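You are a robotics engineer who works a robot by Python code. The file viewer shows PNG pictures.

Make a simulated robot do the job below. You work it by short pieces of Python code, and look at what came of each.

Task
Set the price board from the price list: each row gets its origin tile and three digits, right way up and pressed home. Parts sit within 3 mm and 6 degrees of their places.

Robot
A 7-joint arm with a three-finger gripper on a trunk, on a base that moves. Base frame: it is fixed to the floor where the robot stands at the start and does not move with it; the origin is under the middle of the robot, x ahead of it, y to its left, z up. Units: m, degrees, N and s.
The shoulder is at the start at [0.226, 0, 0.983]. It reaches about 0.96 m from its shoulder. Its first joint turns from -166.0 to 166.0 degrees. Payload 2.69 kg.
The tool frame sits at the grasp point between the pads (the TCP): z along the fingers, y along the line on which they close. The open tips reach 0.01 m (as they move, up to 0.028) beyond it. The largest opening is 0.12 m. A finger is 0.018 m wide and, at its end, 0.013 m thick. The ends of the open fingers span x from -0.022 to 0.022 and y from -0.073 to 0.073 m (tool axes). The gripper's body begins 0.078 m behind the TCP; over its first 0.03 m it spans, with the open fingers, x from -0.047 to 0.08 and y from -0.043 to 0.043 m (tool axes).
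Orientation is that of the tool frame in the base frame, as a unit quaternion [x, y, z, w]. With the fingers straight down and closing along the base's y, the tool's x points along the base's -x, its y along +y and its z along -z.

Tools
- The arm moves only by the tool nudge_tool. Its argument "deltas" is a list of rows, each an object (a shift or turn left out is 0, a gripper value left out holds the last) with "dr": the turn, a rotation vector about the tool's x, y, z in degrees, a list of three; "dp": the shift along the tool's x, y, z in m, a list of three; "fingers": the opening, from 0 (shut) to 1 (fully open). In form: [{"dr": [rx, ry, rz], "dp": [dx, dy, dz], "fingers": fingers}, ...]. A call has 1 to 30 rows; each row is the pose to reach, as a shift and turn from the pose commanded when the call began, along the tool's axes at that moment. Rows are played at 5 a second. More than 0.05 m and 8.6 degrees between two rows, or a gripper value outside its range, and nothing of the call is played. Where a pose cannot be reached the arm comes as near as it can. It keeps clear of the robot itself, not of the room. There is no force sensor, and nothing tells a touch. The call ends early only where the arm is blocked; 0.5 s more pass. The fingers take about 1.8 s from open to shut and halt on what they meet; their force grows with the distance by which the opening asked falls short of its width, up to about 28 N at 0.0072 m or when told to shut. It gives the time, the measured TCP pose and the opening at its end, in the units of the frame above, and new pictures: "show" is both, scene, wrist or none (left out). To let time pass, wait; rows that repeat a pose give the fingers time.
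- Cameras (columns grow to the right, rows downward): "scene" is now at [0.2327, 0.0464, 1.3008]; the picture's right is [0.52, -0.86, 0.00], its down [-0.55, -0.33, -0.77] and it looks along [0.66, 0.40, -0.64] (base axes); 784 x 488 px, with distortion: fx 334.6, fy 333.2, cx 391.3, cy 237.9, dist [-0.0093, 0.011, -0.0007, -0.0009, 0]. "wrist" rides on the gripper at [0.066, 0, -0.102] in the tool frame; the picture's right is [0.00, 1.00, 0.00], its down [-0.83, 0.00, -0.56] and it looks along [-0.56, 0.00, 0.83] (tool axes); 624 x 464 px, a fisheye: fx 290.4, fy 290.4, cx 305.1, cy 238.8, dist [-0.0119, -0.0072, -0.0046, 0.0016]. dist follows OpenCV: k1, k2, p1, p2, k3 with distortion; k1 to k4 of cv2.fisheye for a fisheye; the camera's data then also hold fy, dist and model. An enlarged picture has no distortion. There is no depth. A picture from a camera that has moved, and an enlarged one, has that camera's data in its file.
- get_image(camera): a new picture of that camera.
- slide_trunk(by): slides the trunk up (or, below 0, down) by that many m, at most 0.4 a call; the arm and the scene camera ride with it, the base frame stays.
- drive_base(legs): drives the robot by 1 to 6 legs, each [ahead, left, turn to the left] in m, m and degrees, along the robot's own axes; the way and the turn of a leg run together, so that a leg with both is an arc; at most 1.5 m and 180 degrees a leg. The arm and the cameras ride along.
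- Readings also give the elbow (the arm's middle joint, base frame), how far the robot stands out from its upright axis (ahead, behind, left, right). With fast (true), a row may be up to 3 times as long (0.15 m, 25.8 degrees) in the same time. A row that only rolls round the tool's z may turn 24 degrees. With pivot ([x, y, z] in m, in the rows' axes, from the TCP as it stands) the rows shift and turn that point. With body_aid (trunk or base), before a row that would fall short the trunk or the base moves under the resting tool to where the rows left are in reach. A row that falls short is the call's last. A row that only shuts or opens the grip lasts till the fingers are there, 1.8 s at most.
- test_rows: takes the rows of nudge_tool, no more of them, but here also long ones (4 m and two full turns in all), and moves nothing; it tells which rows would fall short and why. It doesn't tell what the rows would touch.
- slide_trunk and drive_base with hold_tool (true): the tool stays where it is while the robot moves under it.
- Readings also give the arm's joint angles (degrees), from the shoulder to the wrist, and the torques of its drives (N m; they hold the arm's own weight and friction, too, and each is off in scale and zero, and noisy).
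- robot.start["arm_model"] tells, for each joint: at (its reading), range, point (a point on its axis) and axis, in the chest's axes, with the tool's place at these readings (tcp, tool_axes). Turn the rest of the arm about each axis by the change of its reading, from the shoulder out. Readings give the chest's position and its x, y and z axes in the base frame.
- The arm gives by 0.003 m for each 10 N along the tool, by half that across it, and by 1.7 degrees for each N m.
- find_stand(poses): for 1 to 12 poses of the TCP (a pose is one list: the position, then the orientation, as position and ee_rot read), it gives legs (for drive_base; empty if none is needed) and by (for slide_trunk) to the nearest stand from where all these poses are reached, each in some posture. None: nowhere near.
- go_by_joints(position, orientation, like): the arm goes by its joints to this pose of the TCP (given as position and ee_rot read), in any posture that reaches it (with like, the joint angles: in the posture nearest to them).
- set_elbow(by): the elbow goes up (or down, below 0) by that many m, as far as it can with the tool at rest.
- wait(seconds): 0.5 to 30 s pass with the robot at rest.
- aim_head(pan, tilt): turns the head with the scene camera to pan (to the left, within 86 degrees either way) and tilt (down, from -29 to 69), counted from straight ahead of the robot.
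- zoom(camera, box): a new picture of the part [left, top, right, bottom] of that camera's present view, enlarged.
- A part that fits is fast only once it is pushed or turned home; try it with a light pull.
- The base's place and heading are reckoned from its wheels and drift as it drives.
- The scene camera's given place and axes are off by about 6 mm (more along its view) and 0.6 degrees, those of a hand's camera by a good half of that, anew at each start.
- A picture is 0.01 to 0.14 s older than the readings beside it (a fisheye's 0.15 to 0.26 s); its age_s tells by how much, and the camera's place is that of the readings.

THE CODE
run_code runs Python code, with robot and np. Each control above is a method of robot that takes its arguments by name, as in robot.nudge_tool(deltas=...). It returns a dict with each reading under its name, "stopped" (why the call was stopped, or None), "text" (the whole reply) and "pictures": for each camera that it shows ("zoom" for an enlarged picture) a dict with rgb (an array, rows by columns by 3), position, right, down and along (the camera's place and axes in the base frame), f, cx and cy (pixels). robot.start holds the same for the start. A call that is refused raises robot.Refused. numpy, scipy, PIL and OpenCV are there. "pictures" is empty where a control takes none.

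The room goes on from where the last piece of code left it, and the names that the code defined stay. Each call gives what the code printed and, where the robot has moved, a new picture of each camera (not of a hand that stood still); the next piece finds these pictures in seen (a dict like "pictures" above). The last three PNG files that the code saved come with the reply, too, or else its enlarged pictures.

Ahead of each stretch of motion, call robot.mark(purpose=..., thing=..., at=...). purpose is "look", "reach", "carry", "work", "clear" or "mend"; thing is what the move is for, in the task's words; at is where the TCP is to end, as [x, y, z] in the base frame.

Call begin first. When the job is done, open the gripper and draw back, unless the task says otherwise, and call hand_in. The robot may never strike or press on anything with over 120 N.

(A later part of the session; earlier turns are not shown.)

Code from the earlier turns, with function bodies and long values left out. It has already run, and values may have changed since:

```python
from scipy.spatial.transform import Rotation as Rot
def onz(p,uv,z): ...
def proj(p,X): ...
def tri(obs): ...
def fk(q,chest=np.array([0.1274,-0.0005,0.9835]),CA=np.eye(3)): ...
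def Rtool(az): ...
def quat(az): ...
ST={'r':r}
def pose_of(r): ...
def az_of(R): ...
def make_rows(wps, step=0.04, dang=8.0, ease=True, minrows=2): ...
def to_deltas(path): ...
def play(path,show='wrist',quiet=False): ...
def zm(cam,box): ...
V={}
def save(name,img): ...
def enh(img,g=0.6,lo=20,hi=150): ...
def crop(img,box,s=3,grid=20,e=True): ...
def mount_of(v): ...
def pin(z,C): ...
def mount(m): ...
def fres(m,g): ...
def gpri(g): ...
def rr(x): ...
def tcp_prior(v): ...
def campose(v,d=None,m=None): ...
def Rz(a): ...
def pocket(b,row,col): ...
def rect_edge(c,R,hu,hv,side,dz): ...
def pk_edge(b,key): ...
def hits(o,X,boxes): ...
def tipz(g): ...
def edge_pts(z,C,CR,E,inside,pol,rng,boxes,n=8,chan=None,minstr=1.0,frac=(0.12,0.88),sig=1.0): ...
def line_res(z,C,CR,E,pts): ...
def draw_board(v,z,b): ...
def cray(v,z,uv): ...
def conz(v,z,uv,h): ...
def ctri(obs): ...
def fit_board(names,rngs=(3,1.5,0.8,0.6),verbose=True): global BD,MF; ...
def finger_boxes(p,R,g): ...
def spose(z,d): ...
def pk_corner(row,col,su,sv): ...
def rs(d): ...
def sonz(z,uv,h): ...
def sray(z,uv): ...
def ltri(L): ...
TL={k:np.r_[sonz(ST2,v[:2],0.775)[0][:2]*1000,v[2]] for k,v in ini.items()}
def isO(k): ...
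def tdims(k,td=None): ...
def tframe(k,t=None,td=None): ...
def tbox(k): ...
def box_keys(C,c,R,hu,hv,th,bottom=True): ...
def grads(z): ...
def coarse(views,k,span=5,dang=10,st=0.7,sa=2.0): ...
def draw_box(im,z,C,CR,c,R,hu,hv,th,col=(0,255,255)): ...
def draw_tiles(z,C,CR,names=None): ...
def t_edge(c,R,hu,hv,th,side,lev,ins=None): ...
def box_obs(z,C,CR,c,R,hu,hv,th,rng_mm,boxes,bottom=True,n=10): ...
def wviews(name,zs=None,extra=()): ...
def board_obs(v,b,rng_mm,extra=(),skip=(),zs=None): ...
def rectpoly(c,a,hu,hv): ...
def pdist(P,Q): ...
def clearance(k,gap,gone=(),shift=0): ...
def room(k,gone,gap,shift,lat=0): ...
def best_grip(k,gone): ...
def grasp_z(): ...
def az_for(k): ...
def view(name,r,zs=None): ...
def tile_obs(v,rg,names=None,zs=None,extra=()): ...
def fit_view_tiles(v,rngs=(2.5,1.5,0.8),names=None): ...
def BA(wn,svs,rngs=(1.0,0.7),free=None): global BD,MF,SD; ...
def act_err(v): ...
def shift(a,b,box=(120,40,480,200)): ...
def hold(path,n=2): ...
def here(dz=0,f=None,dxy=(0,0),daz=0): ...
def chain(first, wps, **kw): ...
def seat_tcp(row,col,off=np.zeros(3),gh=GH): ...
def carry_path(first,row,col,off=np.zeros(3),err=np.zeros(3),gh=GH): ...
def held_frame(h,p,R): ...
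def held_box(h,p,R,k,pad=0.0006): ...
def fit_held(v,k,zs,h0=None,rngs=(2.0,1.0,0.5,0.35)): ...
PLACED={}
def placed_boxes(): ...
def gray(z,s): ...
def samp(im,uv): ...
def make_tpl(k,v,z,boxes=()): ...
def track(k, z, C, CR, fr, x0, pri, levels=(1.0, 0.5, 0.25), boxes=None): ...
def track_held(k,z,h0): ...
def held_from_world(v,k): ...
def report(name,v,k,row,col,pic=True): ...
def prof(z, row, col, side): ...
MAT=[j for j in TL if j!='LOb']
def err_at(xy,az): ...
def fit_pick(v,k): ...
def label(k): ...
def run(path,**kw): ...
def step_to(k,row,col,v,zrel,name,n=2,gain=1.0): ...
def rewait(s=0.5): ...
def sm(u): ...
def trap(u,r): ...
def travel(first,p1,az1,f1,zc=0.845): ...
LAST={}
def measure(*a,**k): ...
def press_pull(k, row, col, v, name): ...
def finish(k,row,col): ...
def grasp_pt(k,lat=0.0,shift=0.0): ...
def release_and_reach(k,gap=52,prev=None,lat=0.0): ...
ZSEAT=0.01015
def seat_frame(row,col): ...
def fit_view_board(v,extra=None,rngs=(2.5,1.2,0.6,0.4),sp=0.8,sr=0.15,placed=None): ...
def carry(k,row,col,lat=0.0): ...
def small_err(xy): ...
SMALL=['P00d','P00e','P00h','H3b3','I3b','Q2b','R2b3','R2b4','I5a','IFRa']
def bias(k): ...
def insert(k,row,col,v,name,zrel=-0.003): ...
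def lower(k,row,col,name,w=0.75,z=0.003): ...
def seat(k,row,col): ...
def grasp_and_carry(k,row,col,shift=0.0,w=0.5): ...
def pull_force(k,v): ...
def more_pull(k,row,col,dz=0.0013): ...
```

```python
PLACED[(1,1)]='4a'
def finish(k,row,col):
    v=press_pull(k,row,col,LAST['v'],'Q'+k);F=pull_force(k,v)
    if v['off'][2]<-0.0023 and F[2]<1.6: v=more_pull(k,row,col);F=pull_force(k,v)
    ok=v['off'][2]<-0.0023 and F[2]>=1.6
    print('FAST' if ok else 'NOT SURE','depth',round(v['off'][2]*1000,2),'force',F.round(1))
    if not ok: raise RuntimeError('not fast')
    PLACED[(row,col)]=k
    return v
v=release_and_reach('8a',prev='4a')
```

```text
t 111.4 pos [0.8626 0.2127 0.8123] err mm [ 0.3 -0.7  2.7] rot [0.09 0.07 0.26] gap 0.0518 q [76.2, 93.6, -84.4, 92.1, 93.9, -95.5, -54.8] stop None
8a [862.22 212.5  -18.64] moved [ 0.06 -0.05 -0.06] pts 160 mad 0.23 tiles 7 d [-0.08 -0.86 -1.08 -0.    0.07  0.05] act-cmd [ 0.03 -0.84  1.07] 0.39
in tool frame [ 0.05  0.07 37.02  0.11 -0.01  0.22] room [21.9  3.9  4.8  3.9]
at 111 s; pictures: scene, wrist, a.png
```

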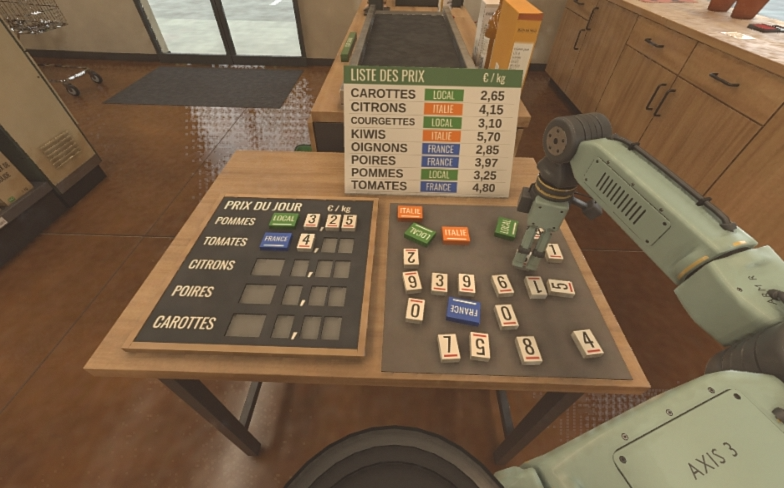

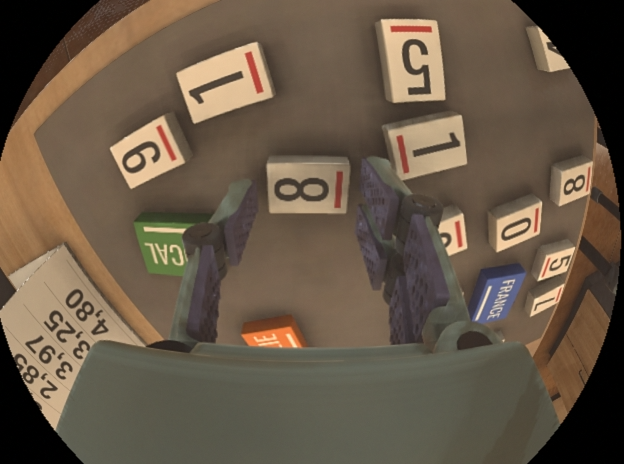

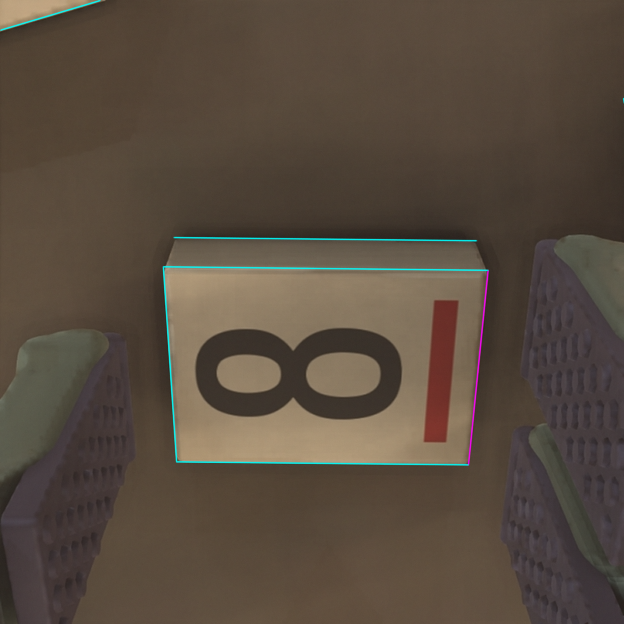

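```python
grasp_and_carry('8a',1,2);v=seat('8a',1,2)
v=release_and_reach('0b',prev='8a',lat=3.0)
```

```text
t 113.5 pos [0.8606 0.213  0.7994] err mm [-1.9 -0.2  2.8] rot [ 0.03  0.16 -0.03] gap 0.0441 q [76.5, 93.3, -85.8, 92.7, 93.5, -94.0, -54.3] stop None
t 117.4 pos [0.8937 0.6212 0.8156] err mm [-0.1 -0.1  0.9] rot [-0.16 -0.16 -0.02] gap 0.0441 q [34.2, 97.6, -86.6, 97.4, 97.8, -92.5, -24.9] stop None
H8a held [-0.35 -0.06 24.62 -0.24  0.35 -0.01] rms 3.7 | board (848, 0.22) [0.05 0.06 0.08] d [ 0.14 -0.88 -0.19 -0.2   0.11  0.05] act-cmd [-0.1  -0.41  0.76] 0.17
   bottom - rim centre (mm) [-0.28  0.12  7.1 ] yaw -0.04 tilt [0.28 0.68] torq [-0.39, 17.14, 10.11, 0.07, 0.01, 0.05, -0.14]
t 118.3 pos [0.8929 0.6201 0.8108] err mm [-1.3 -1.4  0. ] rot [-0.16 -0.16 -0.05] gap 0.0441 q [34.2, 97.2, -86.9, 97.5, 97.4, -92.2, -24.9] stop None
L8a held [-0.33 -0.06 24.59 -0.29  0.41 -0.05] rms 3.5 | board (787, 0.23) [0.04 0.06 0.08] d [ 0.75 -0.17 -0.34 -0.25  0.19  0.09] act-cmd [-0.35 -0.74 -0.07] 0.16
   bottom - rim centre (mm) [-0.15 -0.12  2.39] yaw 0.02 tilt [0.35 0.78] torq [-0.28, 16.92, 10.18, 0.28, 0.02, 0.11, -0.13]
t 119.4 pos [0.8938 0.6209 0.8053] err mm [-0.5 -0.7 -0.1] rot [-0.09 -0.4  -0.04] gap 0.0441 q [34.4, 96.7, -87.2, 97.9, 96.8, -91.8, -24.7] stop None
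I8a held [-0.34 -0.07 24.62 -0.25  0.37 -0.03] rms 4.0 | board (791, 0.24) [0.04 0.05 0.07] d [-0.61 -0.55  1.08 -0.23  0.17  0.08] act-cmd [-0.97 -0.87  1.09] 0.17
   bottom - rim centre (mm) [-0.46 -0.05 -1.86] yaw -0.0 tilt [0.09 0.64] torq [-1.23, 16.25, 8.71, 1.73, 0.78, -0.47, -0.08]
t 121.5 pos [0.894 0.621 0.805] err mm [-0.6 -0.6 -2. ] rot [-0.16 -0.16 -0.2 ] gap 0.0441 q [34.3, 96.6, -87.6, 97.9, 96.6, -91.5, -24.5] stop None
Q8a held [-0.31 -0.07 24.57 -0.38  0.31 -0.17] rms 3.9 | board (788, 0.23) [0.04 0.05 0.07] d [ 0.24 -0.51  0.03 -0.05 -0.01  0.12] act-cmd [-0.75 -1.01 -1.5 ] 0.07
   bottom - rim centre (mm) [ 0.01 -0.14 -2.76] yaw 0.04 tilt [0.22 0.52] torq [-0.82, 19.01, 11.64, -0.12, 0.05, -0.11, -0.2]
FAST depth -2.76 force [-0.2 -0.   4.7]
t 125.7 pos [0.7232 0.2766 0.8102] err mm [-1.2 -1.6  0.6] rot [ 0.24  0.09 -0.32] gap 0.0526 q [94.2, 93.9, -81.9, 124.0, 97.9, -94.5, -63.3] stop None
0b [723.96 280.49   4.5 ] moved [-0.08  0.11  0.03] pts 162 mad 0.2 tiles 9 d [ 1.05 -0.45 -0.26 -0.32  0.07  0.07] act-cmd [-0.47 -1.47  0.53] -0.13
in tool frame [-3.78 -0.39 36.51  0.15 -0.11 -0.42] room [7.5 4.3 2.9 4.3]
at 126 s; pictures: scene, wrist, a.png
```

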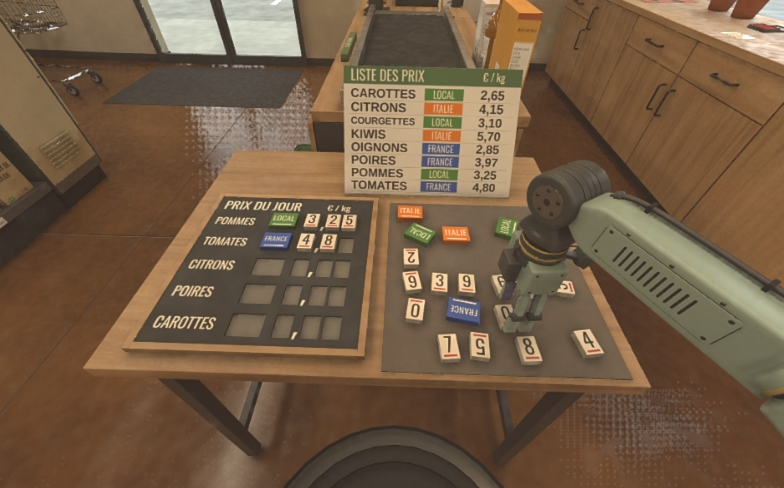

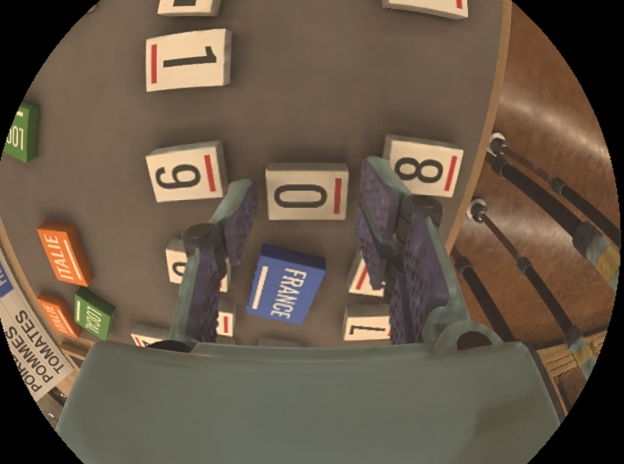

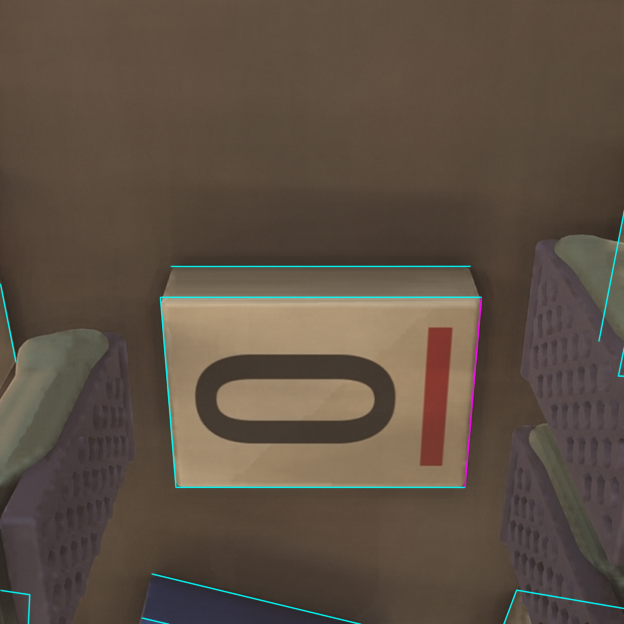

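```python
grasp_and_carry('0b',1,3,shift=0.6);v=seat('0b',1,3)
v=release_and_reach('ITb',prev='0b')
```

```text
t 127.6 pos [0.7245 0.2774 0.7969] err mm [-0.8 -1.2  0. ] rot [ 0.16  0.17 -0.17] gap 0.0439 q [94.0, 92.8, -83.5, 124.1, 96.2, -93.9, -63.6] stop None
t 131.1 pos [0.8936 0.5815 0.8153] err mm [ 0.2 -0.9  1. ] rot [-0.08 -0.24  0.11] gap 0.0439 q [39.7, 100.3, -88.8, 99.7, 100.1, -89.6, -28.5] stop None
H0b held [-3.09 -0.04 22.93  0.05 -0.21  0.02] rms 3.7 | board (444, 0.22) [0.08 0.08 0.1 ] d [ 0.47 -0.52 -0.68 -0.18  0.1   0.06] act-cmd [-0.44 -0.86  0.46] 0.29
   bottom - rim centre (mm) [-0.18 -0.43  8.13] yaw 0.09 tilt [-0.14  0.08] torq [-0.51, 17.05, 10.17, -0.4, -0.02, 0.03, -0.12]
t 132.0 pos [0.8932 0.583  0.8096] err mm [-0.2  0.3  0.4] rot [-0.08 -0.24  0.17] gap 0.0439 q [39.6, 99.8, -89.2, 99.8, 99.6, -89.3, -28.4] stop None
L0b held [-3.09 -0.05 22.92  0.01 -0.21  0.  ] rms 3.6 | board (415, 0.2) [0.07 0.08 0.09] d [-0.04 -0.53 -0.29 -0.18  0.12  0.11] act-cmd [-0.5  -0.68  0.33] 0.38
   bottom - rim centre (mm) [-0.21  0.04  2.85] yaw 0.14 tilt [-0.09  0.15] torq [-0.32, 16.0, 9.88, -0.08, -0.1, 0.13, -0.1]
t 133.2 pos [0.8942 0.5818 0.8054] err mm [ 0.6 -0.9  2.1] rot [0.08 0.08 0.27] gap 0.0439 q [39.7, 99.2, -89.4, 99.7, 99.2, -89.0, -28.5] stop None
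I0b held [-3.07 -0.05 22.89  0.03 -0.19  0.01] rms 4.0 | board (411, 0.21) [0.07 0.08 0.09] d [-0.05 -0.54 -0.54 -0.24  0.01  0.07] act-cmd [-0.39 -0.9   0.76] 0.48
   bottom - rim centre (mm) [ 0.03 -0.11 -2.53] yaw 0.13 tilt [ 0.04 -0.05] torq [0.09, 15.2, 9.28, 0.04, -0.03, 0.2, -0.12]
t 135.3 pos [0.8941 0.5818 0.8053] err mm [ 0.5 -0.9 -0. ] rot [ 0.16 -0.    0.27] gap 0.0439 q [39.8, 99.7, -89.7, 99.9, 99.5, -88.5, -28.5] stop None
Q0b held [-3.1  -0.06 22.88 -0.15 -0.26  0.01] rms 3.8 | board (408, 0.2) [0.07 0.08 0.09] d [ 0.54 -0.78 -0.83 -0.17  0.05  0.06] act-cmd [-0.37 -0.99 -1.31] 0.46
   bottom - rim centre (mm) [ 0.04 -0.05 -2.6 ] yaw 0.12 tilt [ 0.16 -0.17] torq [-0.21, 16.7, 10.9, 0.04, 0.07, 0.18, -0.11]
FAST depth -2.6 force [-0.5  0.2  1.6]
t 138.6 pos [0.9343 0.3451 0.8098] err mm [ 1.5 -1.4 -0.1] rot [0.17 0.32 0.22] gap 0.052 q [58.7, 97.6, -88.8, 87.7, 97.8, -91.6, -59.5] stop None
ITb [931.92 345.33  -1.02] moved [-0.19  0.17 -0.01] pts 149 mad 0.23 tiles 4 d [-0.   -0.65  1.34 -0.18 -0.01 -0.01] act-cmd [ 1.11 -1.26  0.89] 0.29
in tool frame [-0.12  1.79 37.23  0.3  -0.06  0.11] room [43.5  4.  32.8  4. ]
at 139 s; pictures: scene, wrist, a.png
```

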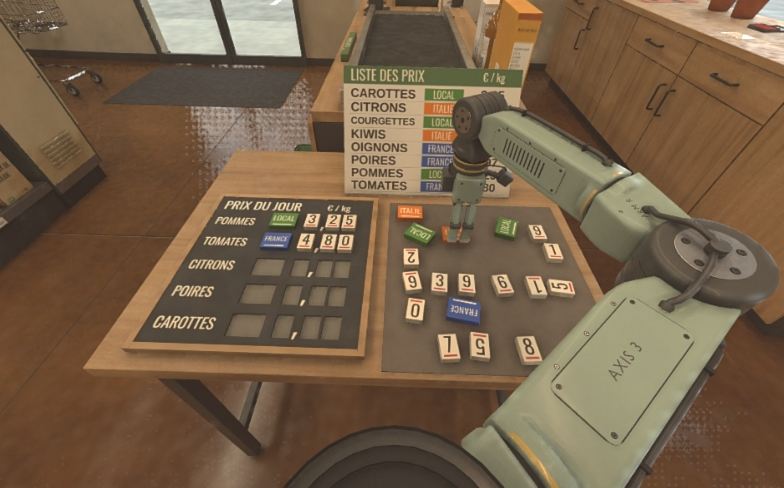

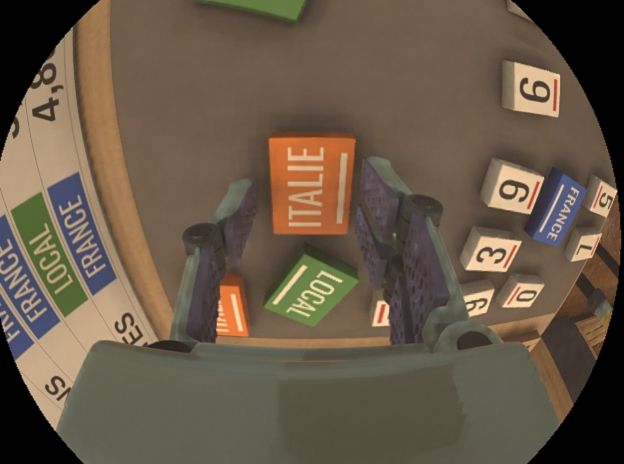

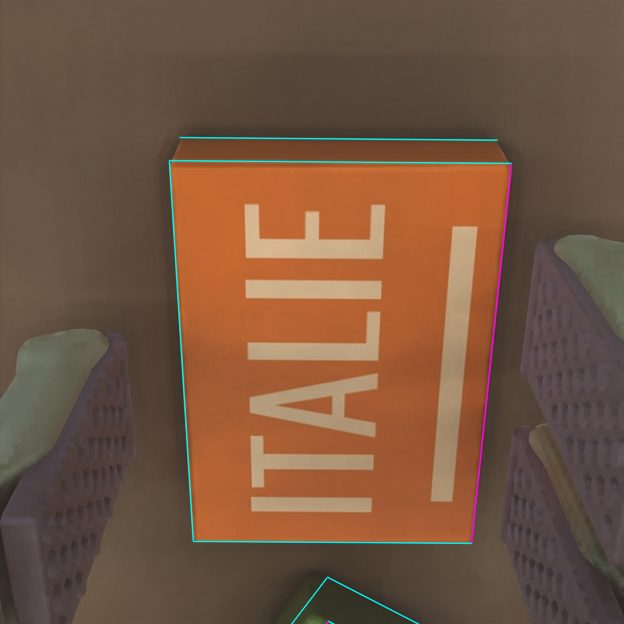

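```python
def press_pull(k,row,col,v,name):
    n=(-0.0028-v['off'][2])+act_err(v)[0][2]
    dxy=-0.6*(v['off'][:2]-bias(k))
    robot.mark(purpose='work',thing='press the %s home, then a light pull'%label(k),at=(ST['p']+[0,0,n]).tolist())
    path=[here(n+d/1000,dxy=dxy) for d in (-5,-9,-11,-11,-11,-5,-1.5,0.5,1.5 if isO(k) else 1.8)]
    r=play(hold(path,1))
    return measure(name,r,k,row,col,v['h'],rngs=(1.5,0.8,0.4))
def finish(k,row,col):
    v=press_pull(k,row,col,LAST['v'],'Q'+k);F=pull_force(k,v)
    if v['off'][2]<-0.0023 and F[2]<2.0: v=more_pull(k,row,col,0.0011);F=pull_force(k,v)
    ok=v['off'][2]<-0.0023 and F[2]>=2.0
    print('FAST' if ok else 'NOT SURE','depth',round(v['off'][2]*1000,2),'force',F.round(1))
    if not ok: raise RuntimeError('not fast')
    PLACED[(row,col)]=k
    return v
def seated(v,rc,k=None):
    # place of a set tile, measured by its printing; z is against its height when it was tested
    k=k or PLACED[rc];C,CR,p,R=campose(v);c0,R0=seat_frame(*rc)
    uv=proj(dict(v['w'],position=C,right=CR[:,0],down=CR[:,1],along=CR[:,2]),c0)[0]
    z=zm('wrist',[uv[0]-62,uv[1]-62,uv[0]+62,uv[1]+62] if uv[1]>62 else [uv[0]-62,0,uv[0]+62,124])
    bx=finger_boxes(p,R,v['r']['finger_gap'])+([held_box(v['h'],p,R,v['k'],0.002)] if 'h' in v else [])
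    x,rms=track(k,z,C,CR,lambda x:(c0+x[:3]/1000,Rot.from_rotvec(x[3:],degrees=True).as_matrix()@R0),np.zeros(6),np.array([1,1,3,0.05,0.05,1.]),boxes=bx)
    return (x[:3]+[0,0,ZSEAT*1000-12.9]).round(2),round(rms,1)
grasp_and_carry('ITb',2,0);v=seat('ITb',2,0)
for rc in [(1,1),(1,2),(1,0)]: print(PLACED[rc],seated(v,rc),(V['Q'+PLACED[rc]]['off']*1000).round(2))
```

```text
t 140.5 pos [0.9309 0.3452 0.7969] err mm [-0.7 -1.1  0.2] rot [0.25 0.24 0.17] gap 0.0439 q [59.2, 96.3, -89.4, 88.7, 96.5, -90.8, -59.0] stop None
t 144.4 pos [0.8267 0.7333 0.8172] err mm [-2.9 -1.8  2.1] rot [ 0.    0.   -0.01] gap 0.0439 q [22.1, 102.4, -89.7, 101.4, 102.3, -87.9, -9.4] stop None
HITb held [ 0.44 -0.01 22.41  0.25 -0.03  0.09] rms 2.3 | board (682, 0.33) [0.06 0.07 0.08] d [ 0.51 -0.1  -0.16 -0.12  0.1   0.14] act-cmd [-2.43 -1.1   1.3 ] 0.29
   bottom - rim centre (mm) [-2.79 -0.34 10.24] yaw -0.03 tilt [-0.17  0.05] torq [-0.25, 16.37, 10.12, -0.88, 0.04, 0.05, -0.14]
t 145.4 pos [0.828  0.7347 0.8115] err mm [-3.  -0.8  3.1] rot [ 0.    0.   -0.03] gap 0.0439 q [21.9, 102.2, -90.9, 101.2, 101.9, -86.8, -9.6] stop None
LITb held [ 0.45 -0.01 22.39  0.3  -0.    0.09] rms 2.9 | board (664, 0.29) [0.06 0.06 0.08] d [ 0.8  -0.83 -0.81 -0.12  0.07  0.14] act-cmd [-1.57 -1.37  1.21] 0.28
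   bottom - rim centre (mm) [-0.57 -0.21  3.53] yaw -0.02 tilt [-0.19  0.12] torq [-0.19, 16.04, 10.08, -0.39, -0.03, 0.09, -0.12]
t 146.5 pos [0.8307 0.734  0.8031] err mm [-0.9 -2.1  1.2] rot [0.08 0.24 0.12] gap 0.0439 q [21.7, 101.5, -91.3, 101.1, 101.3, -86.5, -9.7] stop None
IITb held [ 0.46 -0.02 22.4   0.22 -0.09  0.1 ] rms 2.6 | board (636, 0.29) [0.05 0.06 0.08] d [-0.2  -0.34 -0.11 -0.11 -0.01  0.05] act-cmd [-1.57 -1.46  1.16] 0.27
   bottom - rim centre (mm) [-0.07  0.27 -3.06] yaw -0.02 tilt [-0.04 -0.04] torq [-2.08, 14.97, 8.74, -0.34, -0.01, 0.84, -0.03]
t 148.7 pos [0.8306 0.734  0.803 ] err mm [-1.  -2.1 -1.8] rot [ 0.08 -0.08 -0.04] gap 0.0439 q [21.9, 101.3, -91.0, 101.3, 100.9, -86.7, -9.5] stop None
QITb held [ 0.47 -0.03 22.28 -0.1  -0.13  0.07] rms 2.4 | board (633, 0.31) [0.05 0.06 0.08] d [-0.79  0.09 -0.28 -0.06  0.1   0.19] act-cmd [-1.67 -1.5  -1.87] 0.28
   bottom - rim centre (mm) [-0.07  0.28 -3.06] yaw 0.02 tilt [ 0.1  -0.13] torq [0.03, 18.07, 12.01, -2.08, -0.52, -0.09, -0.21]
FAST depth -3.06 force [ 2.3 -0.3  5.1]
4a (array([ 0.17, -0.27, -2.78]), np.float64(4.1)) [-0.02  0.02 -2.84]
8a (array([ 0.2 , -0.44, -2.8 ]), np.float64(4.3)) [ 0.01 -0.14 -2.76]
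FRa (array([ 0.58,  0.36, -3.44]), np.float64(5.0)) [ 0.04  0.53 -3.68]
at 149 s; pictures: scene, wrist, a.png
```

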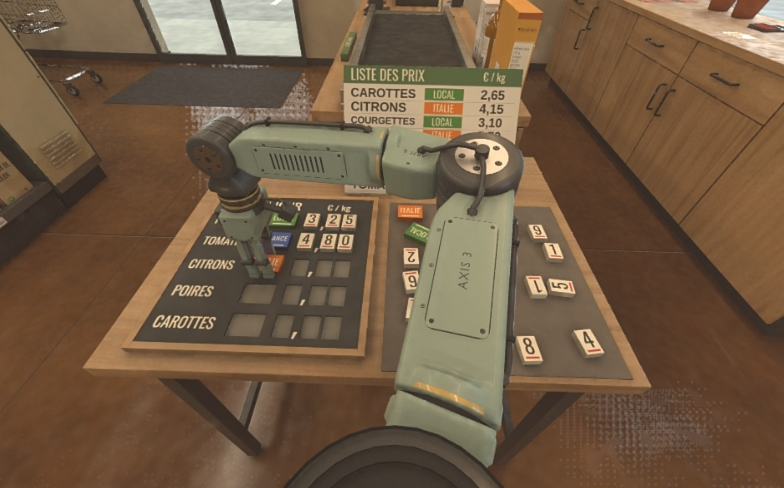

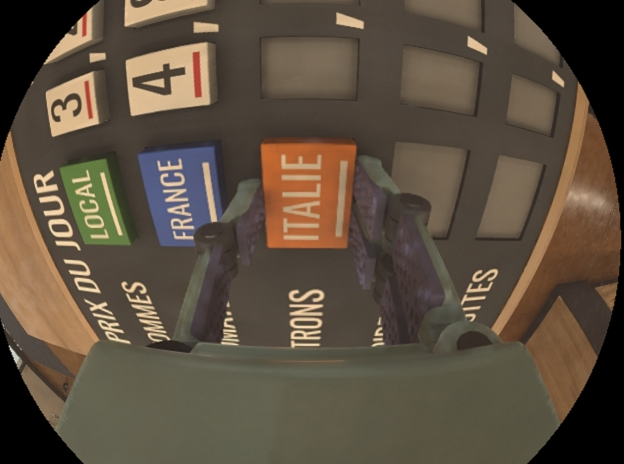

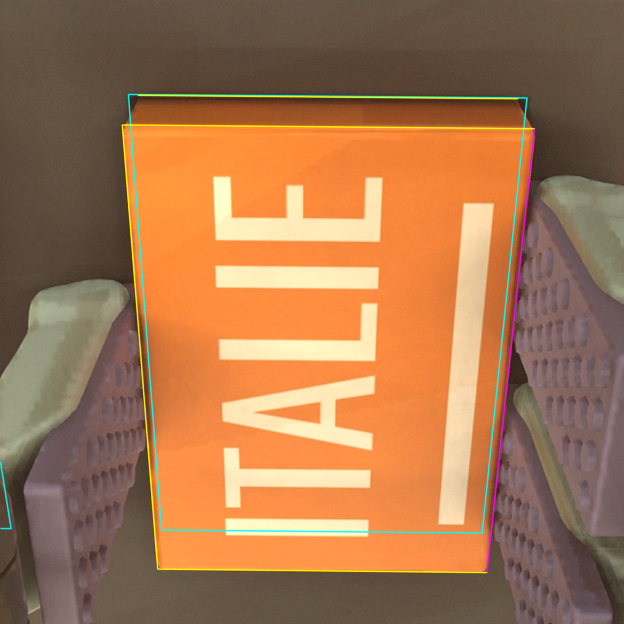

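```python
def press_pull(k,row,col,v,name):
    n=(-0.0029-v['off'][2])+act_err(v)[0][2]
    dxy=-0.6*(v['off'][:2]-bias(k))
    robot.mark(purpose='work',thing='press the %s home, then a light pull'%label(k),at=(ST['p']+[0,0,n]).tolist())
    path=[here(n+d/1000,dxy=dxy) for d in (-5,-8.5,-8.5,-8.5,-3.5,-0.5,0.8,1.5)]
    r=play(hold(path,1))
    return measure(name,r,k,row,col,v['h'],rngs=(1.5,0.8,0.4))
def finish(k,row,col):
    v=press_pull(k,row,col,LAST['v'],'Q'+k);F=pull_force(k,v)
    if v['off'][2]<-0.0023 and F[2]<1.8: v=more_pull(k,row,col,0.0011);F=pull_force(k,v)
    ok=v['off'][2]<-0.0023 and F[2]>=1.8
    print('FAST' if ok else 'NOT SURE','depth',round(v['off'][2]*1000,2),'force',F.round(1))
    if not ok: raise RuntimeError('not fast')
    PLACED[(row,col)]=k
    return v
def safe_pick(v,k,lat=0.0):
    h=held_from_world(v,k)
    if abs(h[0]+lat)>4 or abs(h[1])>4 or abs(h[5])>2.5 or not 32<h[2]<41: raise RuntimeError('pick pose odd')
v=release_and_reach('4b',prev='ITb');safe_pick(v,'4b');save('b.png',v['w']['rgb'])
grasp_and_carry('4b',2,1);v=seat('4b',2,1)
for rc in [(1,2),(1,3)]: print(PLACED[rc],seated(v,rc),(V['Q'+PLACED[rc]]['off']*1000).round(2))
```

```text
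t 154.2 pos [0.6722 0.1556 0.8107] err mm [-2.3 -0.4  1.1] rot [-0.09  0.08 -0.1 ] gap 0.0521 q [107.7, 93.9, -82.4, 116.3, 96.9, -95.2, -87.8] stop None
4b [674.22 154.97   7.42] moved [-0.03  0.04 -0.04] pts 163 mad 0.23 tiles 4 d [-0.87 -0.27 -0.32 -0.13  0.03 -0.03] act-cmd [-2.72 -0.45  0.13] 0.02
in tool frame [ 0.78 -2.41 36.09  0.15 -0.13 -0.01] room [50.   4.1 50.   4.1]
t 156.1 pos [0.6746 0.1549 0.7969] err mm [-1.2 -0.6 -0.2] rot [ 0.08  0.09 -0.11] gap 0.0441 q [107.3, 92.9, -83.6, 116.1, 95.4, -94.5, -87.9] stop None
t 160.8 pos [0.8292 0.6692 0.8153] err mm [ 0.  -1.6  0.8] rot [0.   0.   0.16] gap 0.0441 q [32.0, 105.5, -91.2, 107.3, 104.6, -84.4, -14.3] stop None
H4b held [-0.19 -0.04 23.3  -0.12 -0.27  0.41] rms 3.5 | board (884, 0.22) [0.04 0.04 0.05] d [ 0.53 -0.94 -0.17 -0.01  0.12  0.06] act-cmd [ 0.11 -1.86  0.24] 0.41
   bottom - rim centre (mm) [ 0.38 -0.84  7.71] yaw -0.23 tilt [ 0.25 -0.23] torq [-0.36, 15.55, 9.78, -1.17, 0.05, 0.04, -0.13]
t 161.7 pos [0.8287 0.6699 0.8105] err mm [-0.6 -1.   0.9] rot [0. 0. 0.] gap 0.0441 q [32.0, 105.2, -91.5, 107.6, 104.1, -84.0, -14.0] stop None
L4b held [-0.16 -0.04 23.25 -0.18 -0.25  0.41] rms 4.0 | board (875, 0.22) [0.04 0.04 0.05] d [ 0.47 -1.04 -0.24 -0.12  0.12  0.06] act-cmd [-0.93 -1.85  0.64] 0.25
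   bottom - rim centre (mm) [-0.56 -0.75  3.26] yaw -0.23 tilt [ 0.33 -0.2 ] torq [-0.18, 15.39, 9.66, -0.89, 0.01, 0.08, -0.12]
t 162.8 pos [0.8284 0.6691 0.8061] err mm [-1.5 -2.6  2.8] rot [ 0.    0.   -0.16] gap 0.0441 q [31.7, 104.7, -92.0, 107.5, 103.6, -83.8, -13.9] stop None
I4b held [-0.18 -0.04 23.28 -0.18 -0.23  0.39] rms 3.5 | board (841, 0.22) [0.04 0.04 0.05] d [ 0.68 -0.08 -0.3  -0.13  0.06  0.12] act-cmd [-0.78 -1.56  2.09] 0.09
   bottom - rim centre (mm) [ 0.16  0.29 -1.58] yaw -0.21 tilt [ 0.32 -0.17] torq [-0.43, 15.19, 9.6, -0.96, 0.0, 0.08, -0.14]
t 164.7 pos [0.8279 0.6693 0.8052] err mm [-1.9 -2.2 -0.4] rot [-0.25 -0.24 -0.16] gap 0.0441 q [31.7, 105.1, -92.4, 107.8, 103.6, -83.3, -13.7] stop None
Q4b held [-0.19 -0.06 23.28 -0.35 -0.4   0.47] rms 3.6 | board (835, 0.23) [0.04 0.04 0.05] d [ 0.46 -0.28 -0.39  0.01  0.12  0.11] act-cmd [-1.04 -1.53 -1.47] 0.13
   bottom - rim centre (mm) [-0.08  0.09 -2.87] yaw -0.25 tilt [ 0.28 -0.18] torq [-2.64, 15.48, 11.78, -0.47, 0.9, 0.75, -0.04]
FAST depth -2.87 force [-2.3  4.1  3.1]
8a (array([ 0.23, -0.2 , -2.84]), np.float64(4.0)) [ 0.01 -0.14 -2.76]
0b (array([ 0.16, -0.4 , -2.63]), np.float64(5.3)) [ 0.04 -0.05 -2.6 ]
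at 165 s; pictures: scene, wrist, b.png, a.png
```

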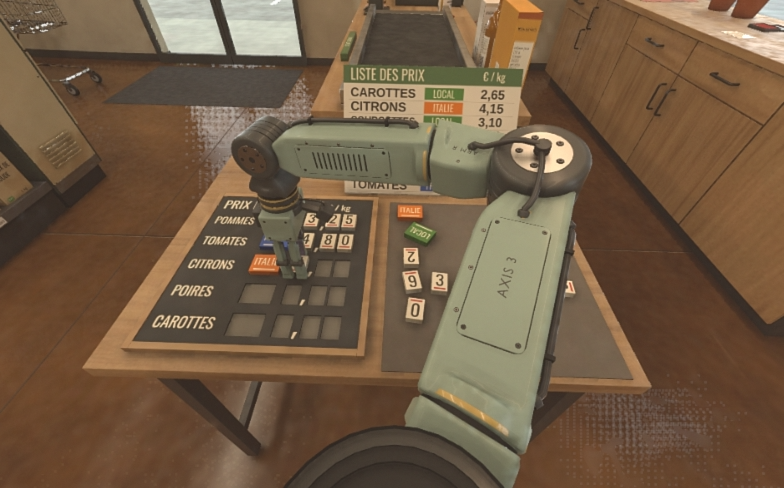

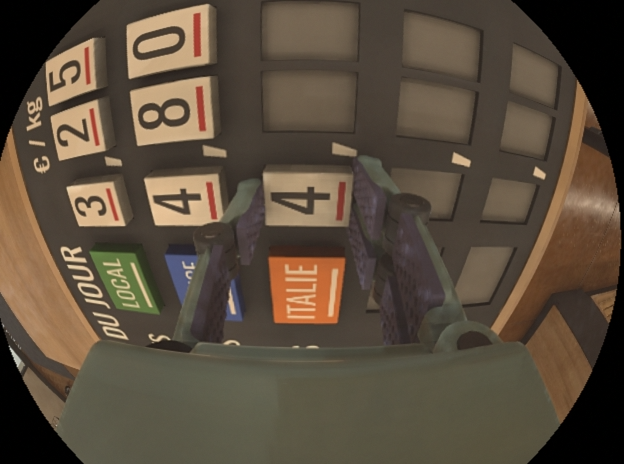

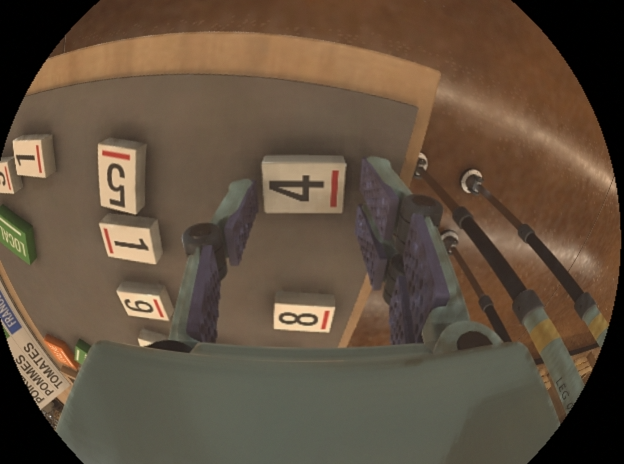

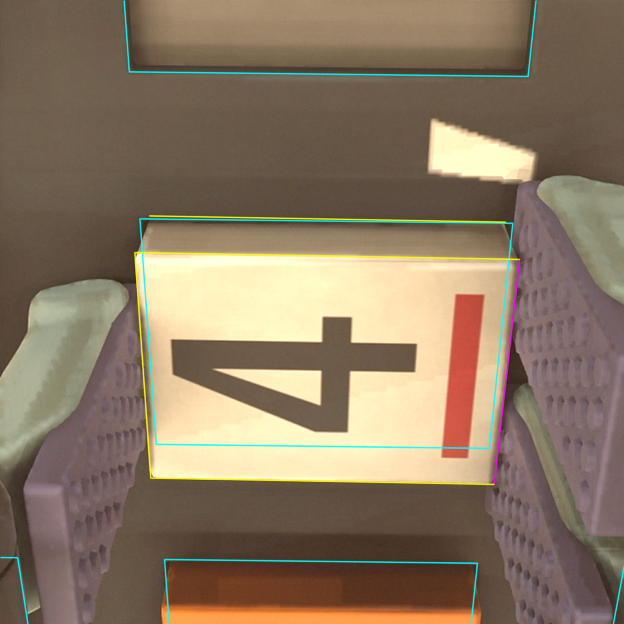

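```python
print(ST['r']['elbow'],ST['r']['chest position'])
v=release_and_reach('1b',prev='4b');safe_pick(v,'1b')
print(ST['r']['elbow'],ST['r']['chest position'])
```

```text
[0.7045, 0.333, 1.073] [0.2882, 0.4839, 0.9824]
t 171.3 pos [0.7888 0.2083 0.8094] err mm [-3.   0.7 -0.2] rot [-0.08  0.24 -0.03] gap 0.0524 q [88.1, 106.3, -93.2, 105.6, 105.0, -83.0, 106.5] stop None
1b [791.43 207.68 180.2 ] moved [-0.11  0.02  0.1 ] pts 161 mad 0.23 tiles 5 d [ 0.58  0.07 -0.44  0.16 -0.08  0.07] act-cmd [-2.86  0.33  0.09] 0.15
in tool frame [-0.27  2.58 36.03 -0.11 -0.09 -0.19] room [19.8  4.2 11.9  4.2]
[0.4365, 0.1372, 1.0845] [0.2865, 0.4845, 0.9823]
at 171 s; pictures: scene, wrist, a.png
```

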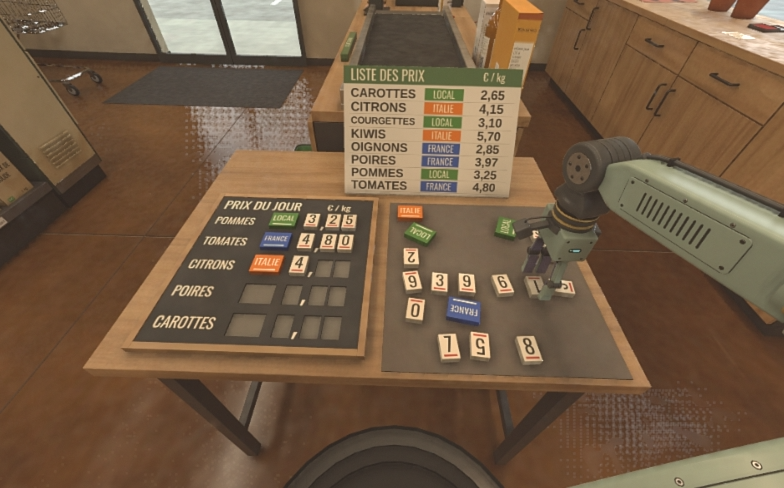

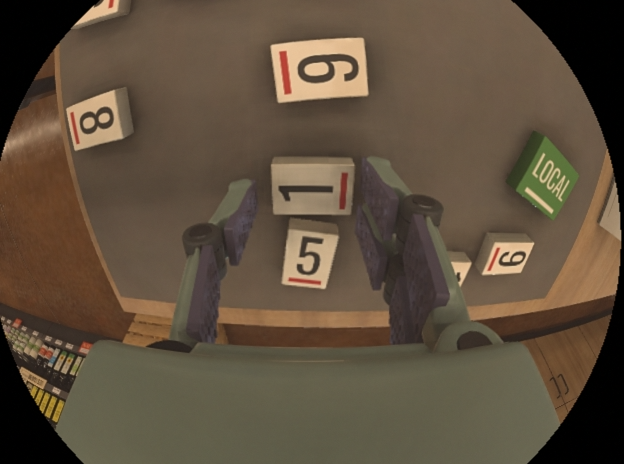

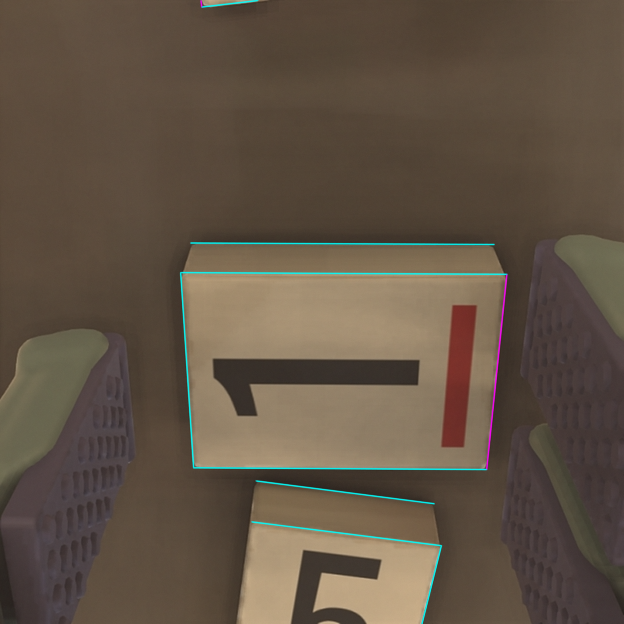

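```python
v=grasp_and_carry('1b',2,2)
print('edge fit',fit_held(dict(v),'1b',v['z'][:1],v['h'],rngs=(0.6,0.4)).round(2))
```

```text
t 173.1 pos [0.7911 0.2076 0.7987] err mm [-2.  -0.2  1.6] rot [-0.    0.16 -0.22] gap 0.0438 q [87.5, 105.2, -94.1, 105.4, 103.7, -82.2, 106.8] stop None
t 179.2 pos [0.8287 0.6221 0.8142] err mm [ 0.7 -1.  -0.3] rot [0.   0.16 0.04] gap 0.0438 q [38.7, 97.1, -84.8, 110.7, 98.6, -92.3, -15.9] stop None
H1b held [-0.96 -0.05 23.98 -0.08 -0.24  0.27] rms 3.8 | board (887, 0.22) [0.04 0.05 0.05] d [ 0.62 -0.2  -0.13 -0.17  0.04  0.05] act-cmd [ 0.61 -0.6  -0.94] 0.18
   bottom - rim centre (mm) [0.63 1.28 5.84] yaw -0.37 tilt [ 0.24 -0.06] torq [-0.36, 15.09, 9.94, -0.02, 0.02, 0.09, -0.11]
edge fit [-1.13  0.   24.36  0.16 -0.32  0.29]
at 179 s; pictures: scene, wrist, a.png
```

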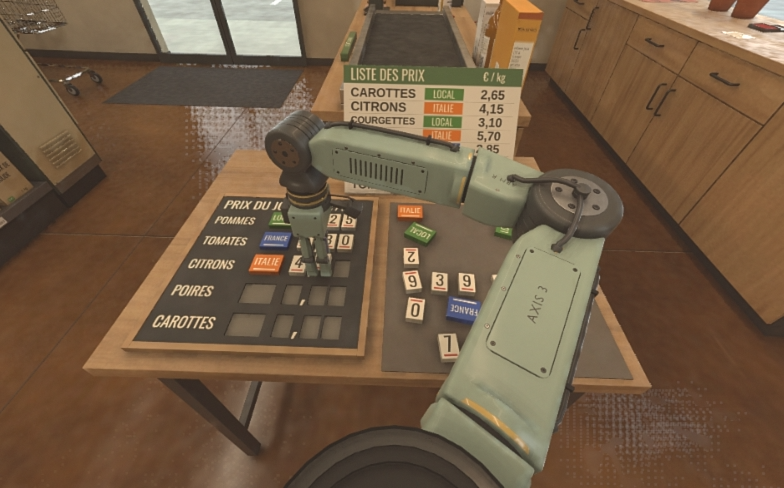

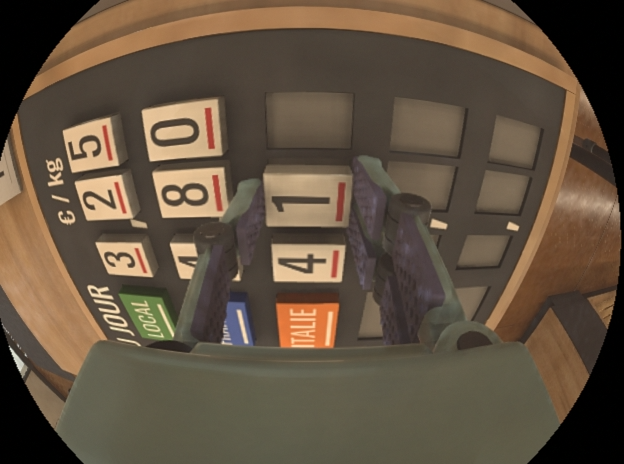

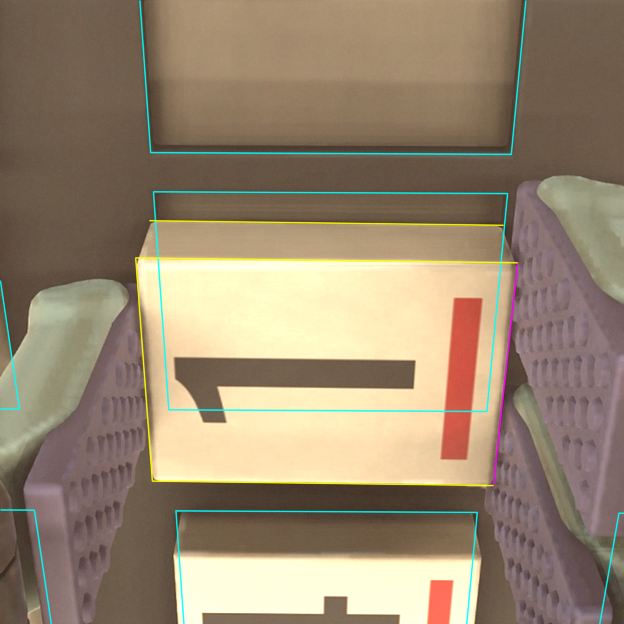

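```python
v=seat('1b',2,2)
print(np.round(room('5c',[j for j in TL if j not in MAT],50,0,-3),1))
v=release_and_reach('5c',gap=50,prev='1b',lat=3.0);safe_pick(v,'5c',3.0)
```

```text
t 180.1 pos [0.8283 0.6216 0.8114] err mm [ 0.  -0.5  0.8] rot [-0.16  0.16 -0.22] gap 0.0438 q [39.0, 96.9, -85.0, 111.1, 98.4, -92.2, -15.8] stop None
L1b held [-0.95 -0.05 23.98 -0.11 -0.23  0.26] rms 3.6 | board (856, 0.23) [0.04 0.05 0.05] d [-0.37 -1.29  0.52 -0.07  0.01  0.09] act-cmd [-0.71 -0.71  0.53] -0.09
   bottom - rim centre (mm) [-0.47  0.2   3.4 ] yaw -0.37 tilt [ 0.28 -0.06] torq [-0.46, 15.08, 9.86, -0.12, 0.0, 0.1, -0.13]
t 181.2 pos [0.8294 0.6204 0.8061] err mm [ 0.7 -1.5  1.9] rot [ 0.08  0.08 -0.15] gap 0.0438 q [39.1, 96.3, -85.5, 111.2, 97.7, -91.9, -16.4] stop None
I1b held [-0.97 -0.04 24.   -0.19 -0.32  0.24] rms 3.5 | board (813, 0.22) [0.04 0.05 0.05] d [-0.79  0.11 -0.22 -0.09 -0.02  0.09] act-cmd [-0.76 -0.95  1.04] 0.16
   bottom - rim centre (mm) [-0.05 -0.11 -2.51] yaw 0.16 tilt [ 0.29 -0.3 ] torq [0.03, 15.27, 9.41, -0.49, -0.47, 0.1, -0.15]
t 183.1 pos [0.8293 0.6204 0.806 ] err mm [ 0.5 -1.6 -0.3] rot [-0.08 -0.08  0.01] gap 0.0438 q [39.2, 96.7, -85.8, 111.4, 97.8, -91.4, -16.4] stop None
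Q1b held [-1.   -0.06 24.   -0.25 -0.38  0.4 ] rms 3.7 | board (815, 0.22) [0.04 0.04 0.05] d [-0.77  0.13 -0.17 -0.04  0.02  0.04] act-cmd [-0.87 -1.01 -1.13] 0.23
   bottom - rim centre (mm) [-0.05 -0.1  -2.53] yaw 0.07 tilt [ 0.26 -0.3 ] torq [-0.29, 15.71, 11.62, -0.4, 0.2, -0.12, -0.04]
FAST depth -2.53 force [-0.6 -0.5  4.5]
[20.3  3.   3.3  3. ]
would fall short: row 25, 26, 27, 28, 29, 30 (row 25: joint 6, 7 at its end (1 is at the shoulder); short by 0.002 m and 45.0 degrees; another posture of the arm reaches the last pose; with body_aid the robot looks for a place from which the rows are in reach)
Traceback (most recent call last):
  File "code81", line 4, in <module>
    v=release_and_reach('5c',gap=50,prev='1b',lat=3.0);safe_pick(v,'5c',3.0)
  File "code61", line 28, in release_and_reach
    r=run(path)
  File "code45", line 39, in run
    if 'every row is in reach' not in t: print(t);raise RuntimeError('reach')
                                                  ^^^^^^^^^^^^^^^^^^^^^^^^^^^
RuntimeError: reach
at 184 s; pictures: scene, wrist, a.png
```

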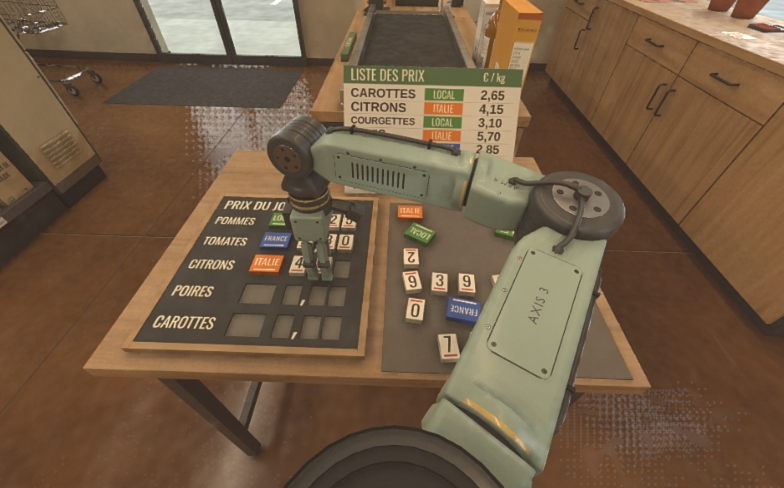

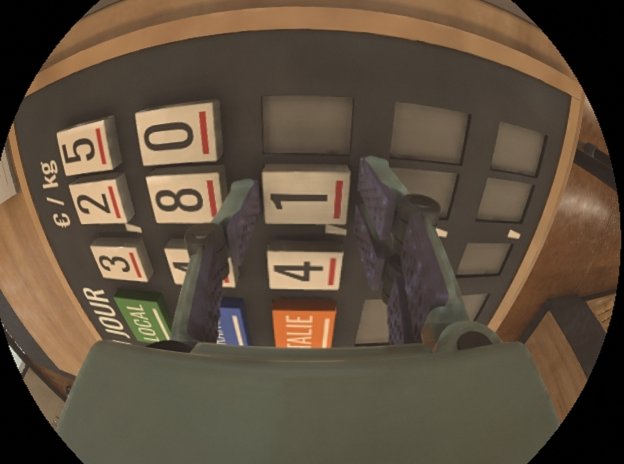

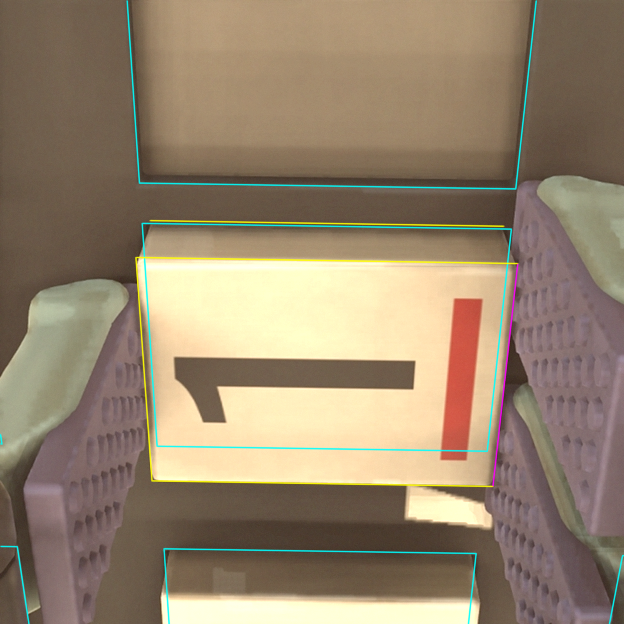

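```python
def to_deltas(path):
    p0,R0=ST['p'],ST['R'];out=[]
    for p,R,a,f in path:
        rv=Rot.from_matrix(R0.T@R).as_rotvec(degrees=True);want=-(a-ST['az'])
        if abs(want)>170 and rv[2]*want<0:
            n=np.linalg.norm(rv);rv=-rv/n*(360-n)
        out.append({'dp':(R0.T@(p-p0)).tolist(),'dr':rv.tolist(),'fingers':f})
    return out
k='5c';az=az_for(k);g=grasp_pt(k,3.0);e,ea=err_at(g,az)
path=hold(travel([here()],g-e+[0,0,0.013],az-ea,50.6/120)[1:])
print(len(path),ST['az'],az,[round(d['dr'][2]) for d in to_deltas(path)])
print(robot.test_rows(deltas=to_deltas(path[-30:]))['text'])
```

```text
30 269.1803547845837 82.98268042207303 [0, 2, 8, 16, 24, 33, 41, 49, 57, 65, 73, 81, 90, 98, 106, 114, 122, 130, 138, 146, 155, 163, 171, 179, 185, 186, 186, 186, 186, 186]
every row is in reach
at 184 s; pictures: scene, wrist
```

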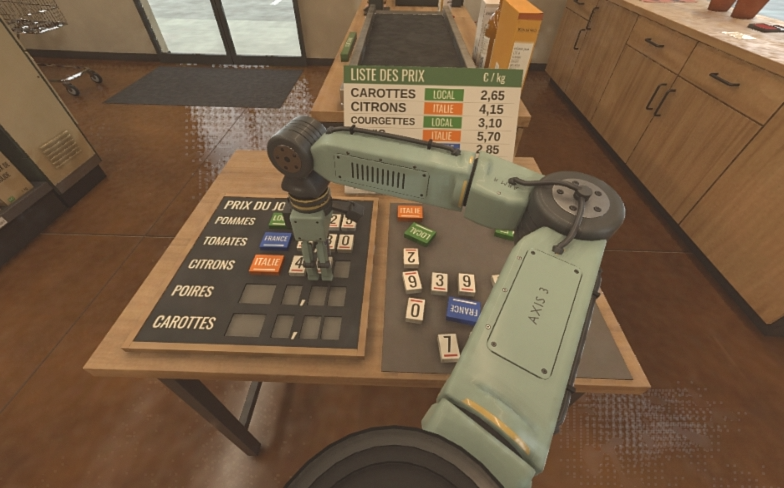

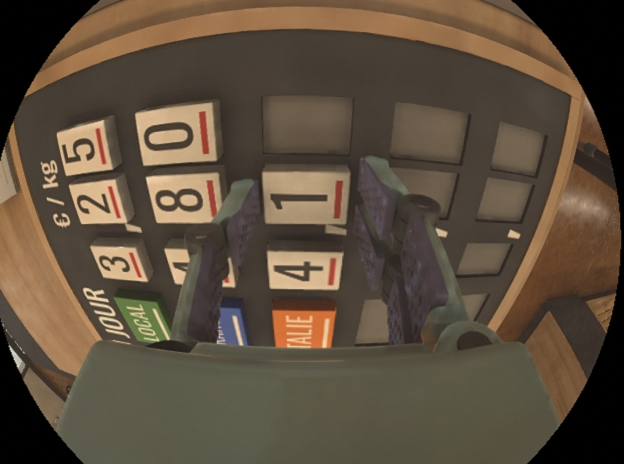

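```python
v=release_and_reach('5c',gap=50,prev=None,lat=3.0);safe_pick(v,'5c',3.0)
```

```text
t 190.0 pos [0.6668 0.3405 0.8109] err mm [-0.6 -0.8  1.1] rot [-0.09 -0.08  0.06] gap 0.05 q [98.8, 104.6, -83.1, 138.6, 104.7, -83.5, 137.3] stop None
5c [666.19 338.25 172.95] moved [-0.09  0.2  -0.03] pts 162 mad 0.23 tiles 8 d [ 1.37 -0.43 -0.35  0.08 -0.26  0.02] act-cmd [-0.07 -0.14  0.57] 0.24
in tool frame [-3.07 -0.99 36.7   0.3  -0.1   0.09] room [20.2  3.   3.3  3. ]
at 190 s; pictures: scene, wrist, a.png
```

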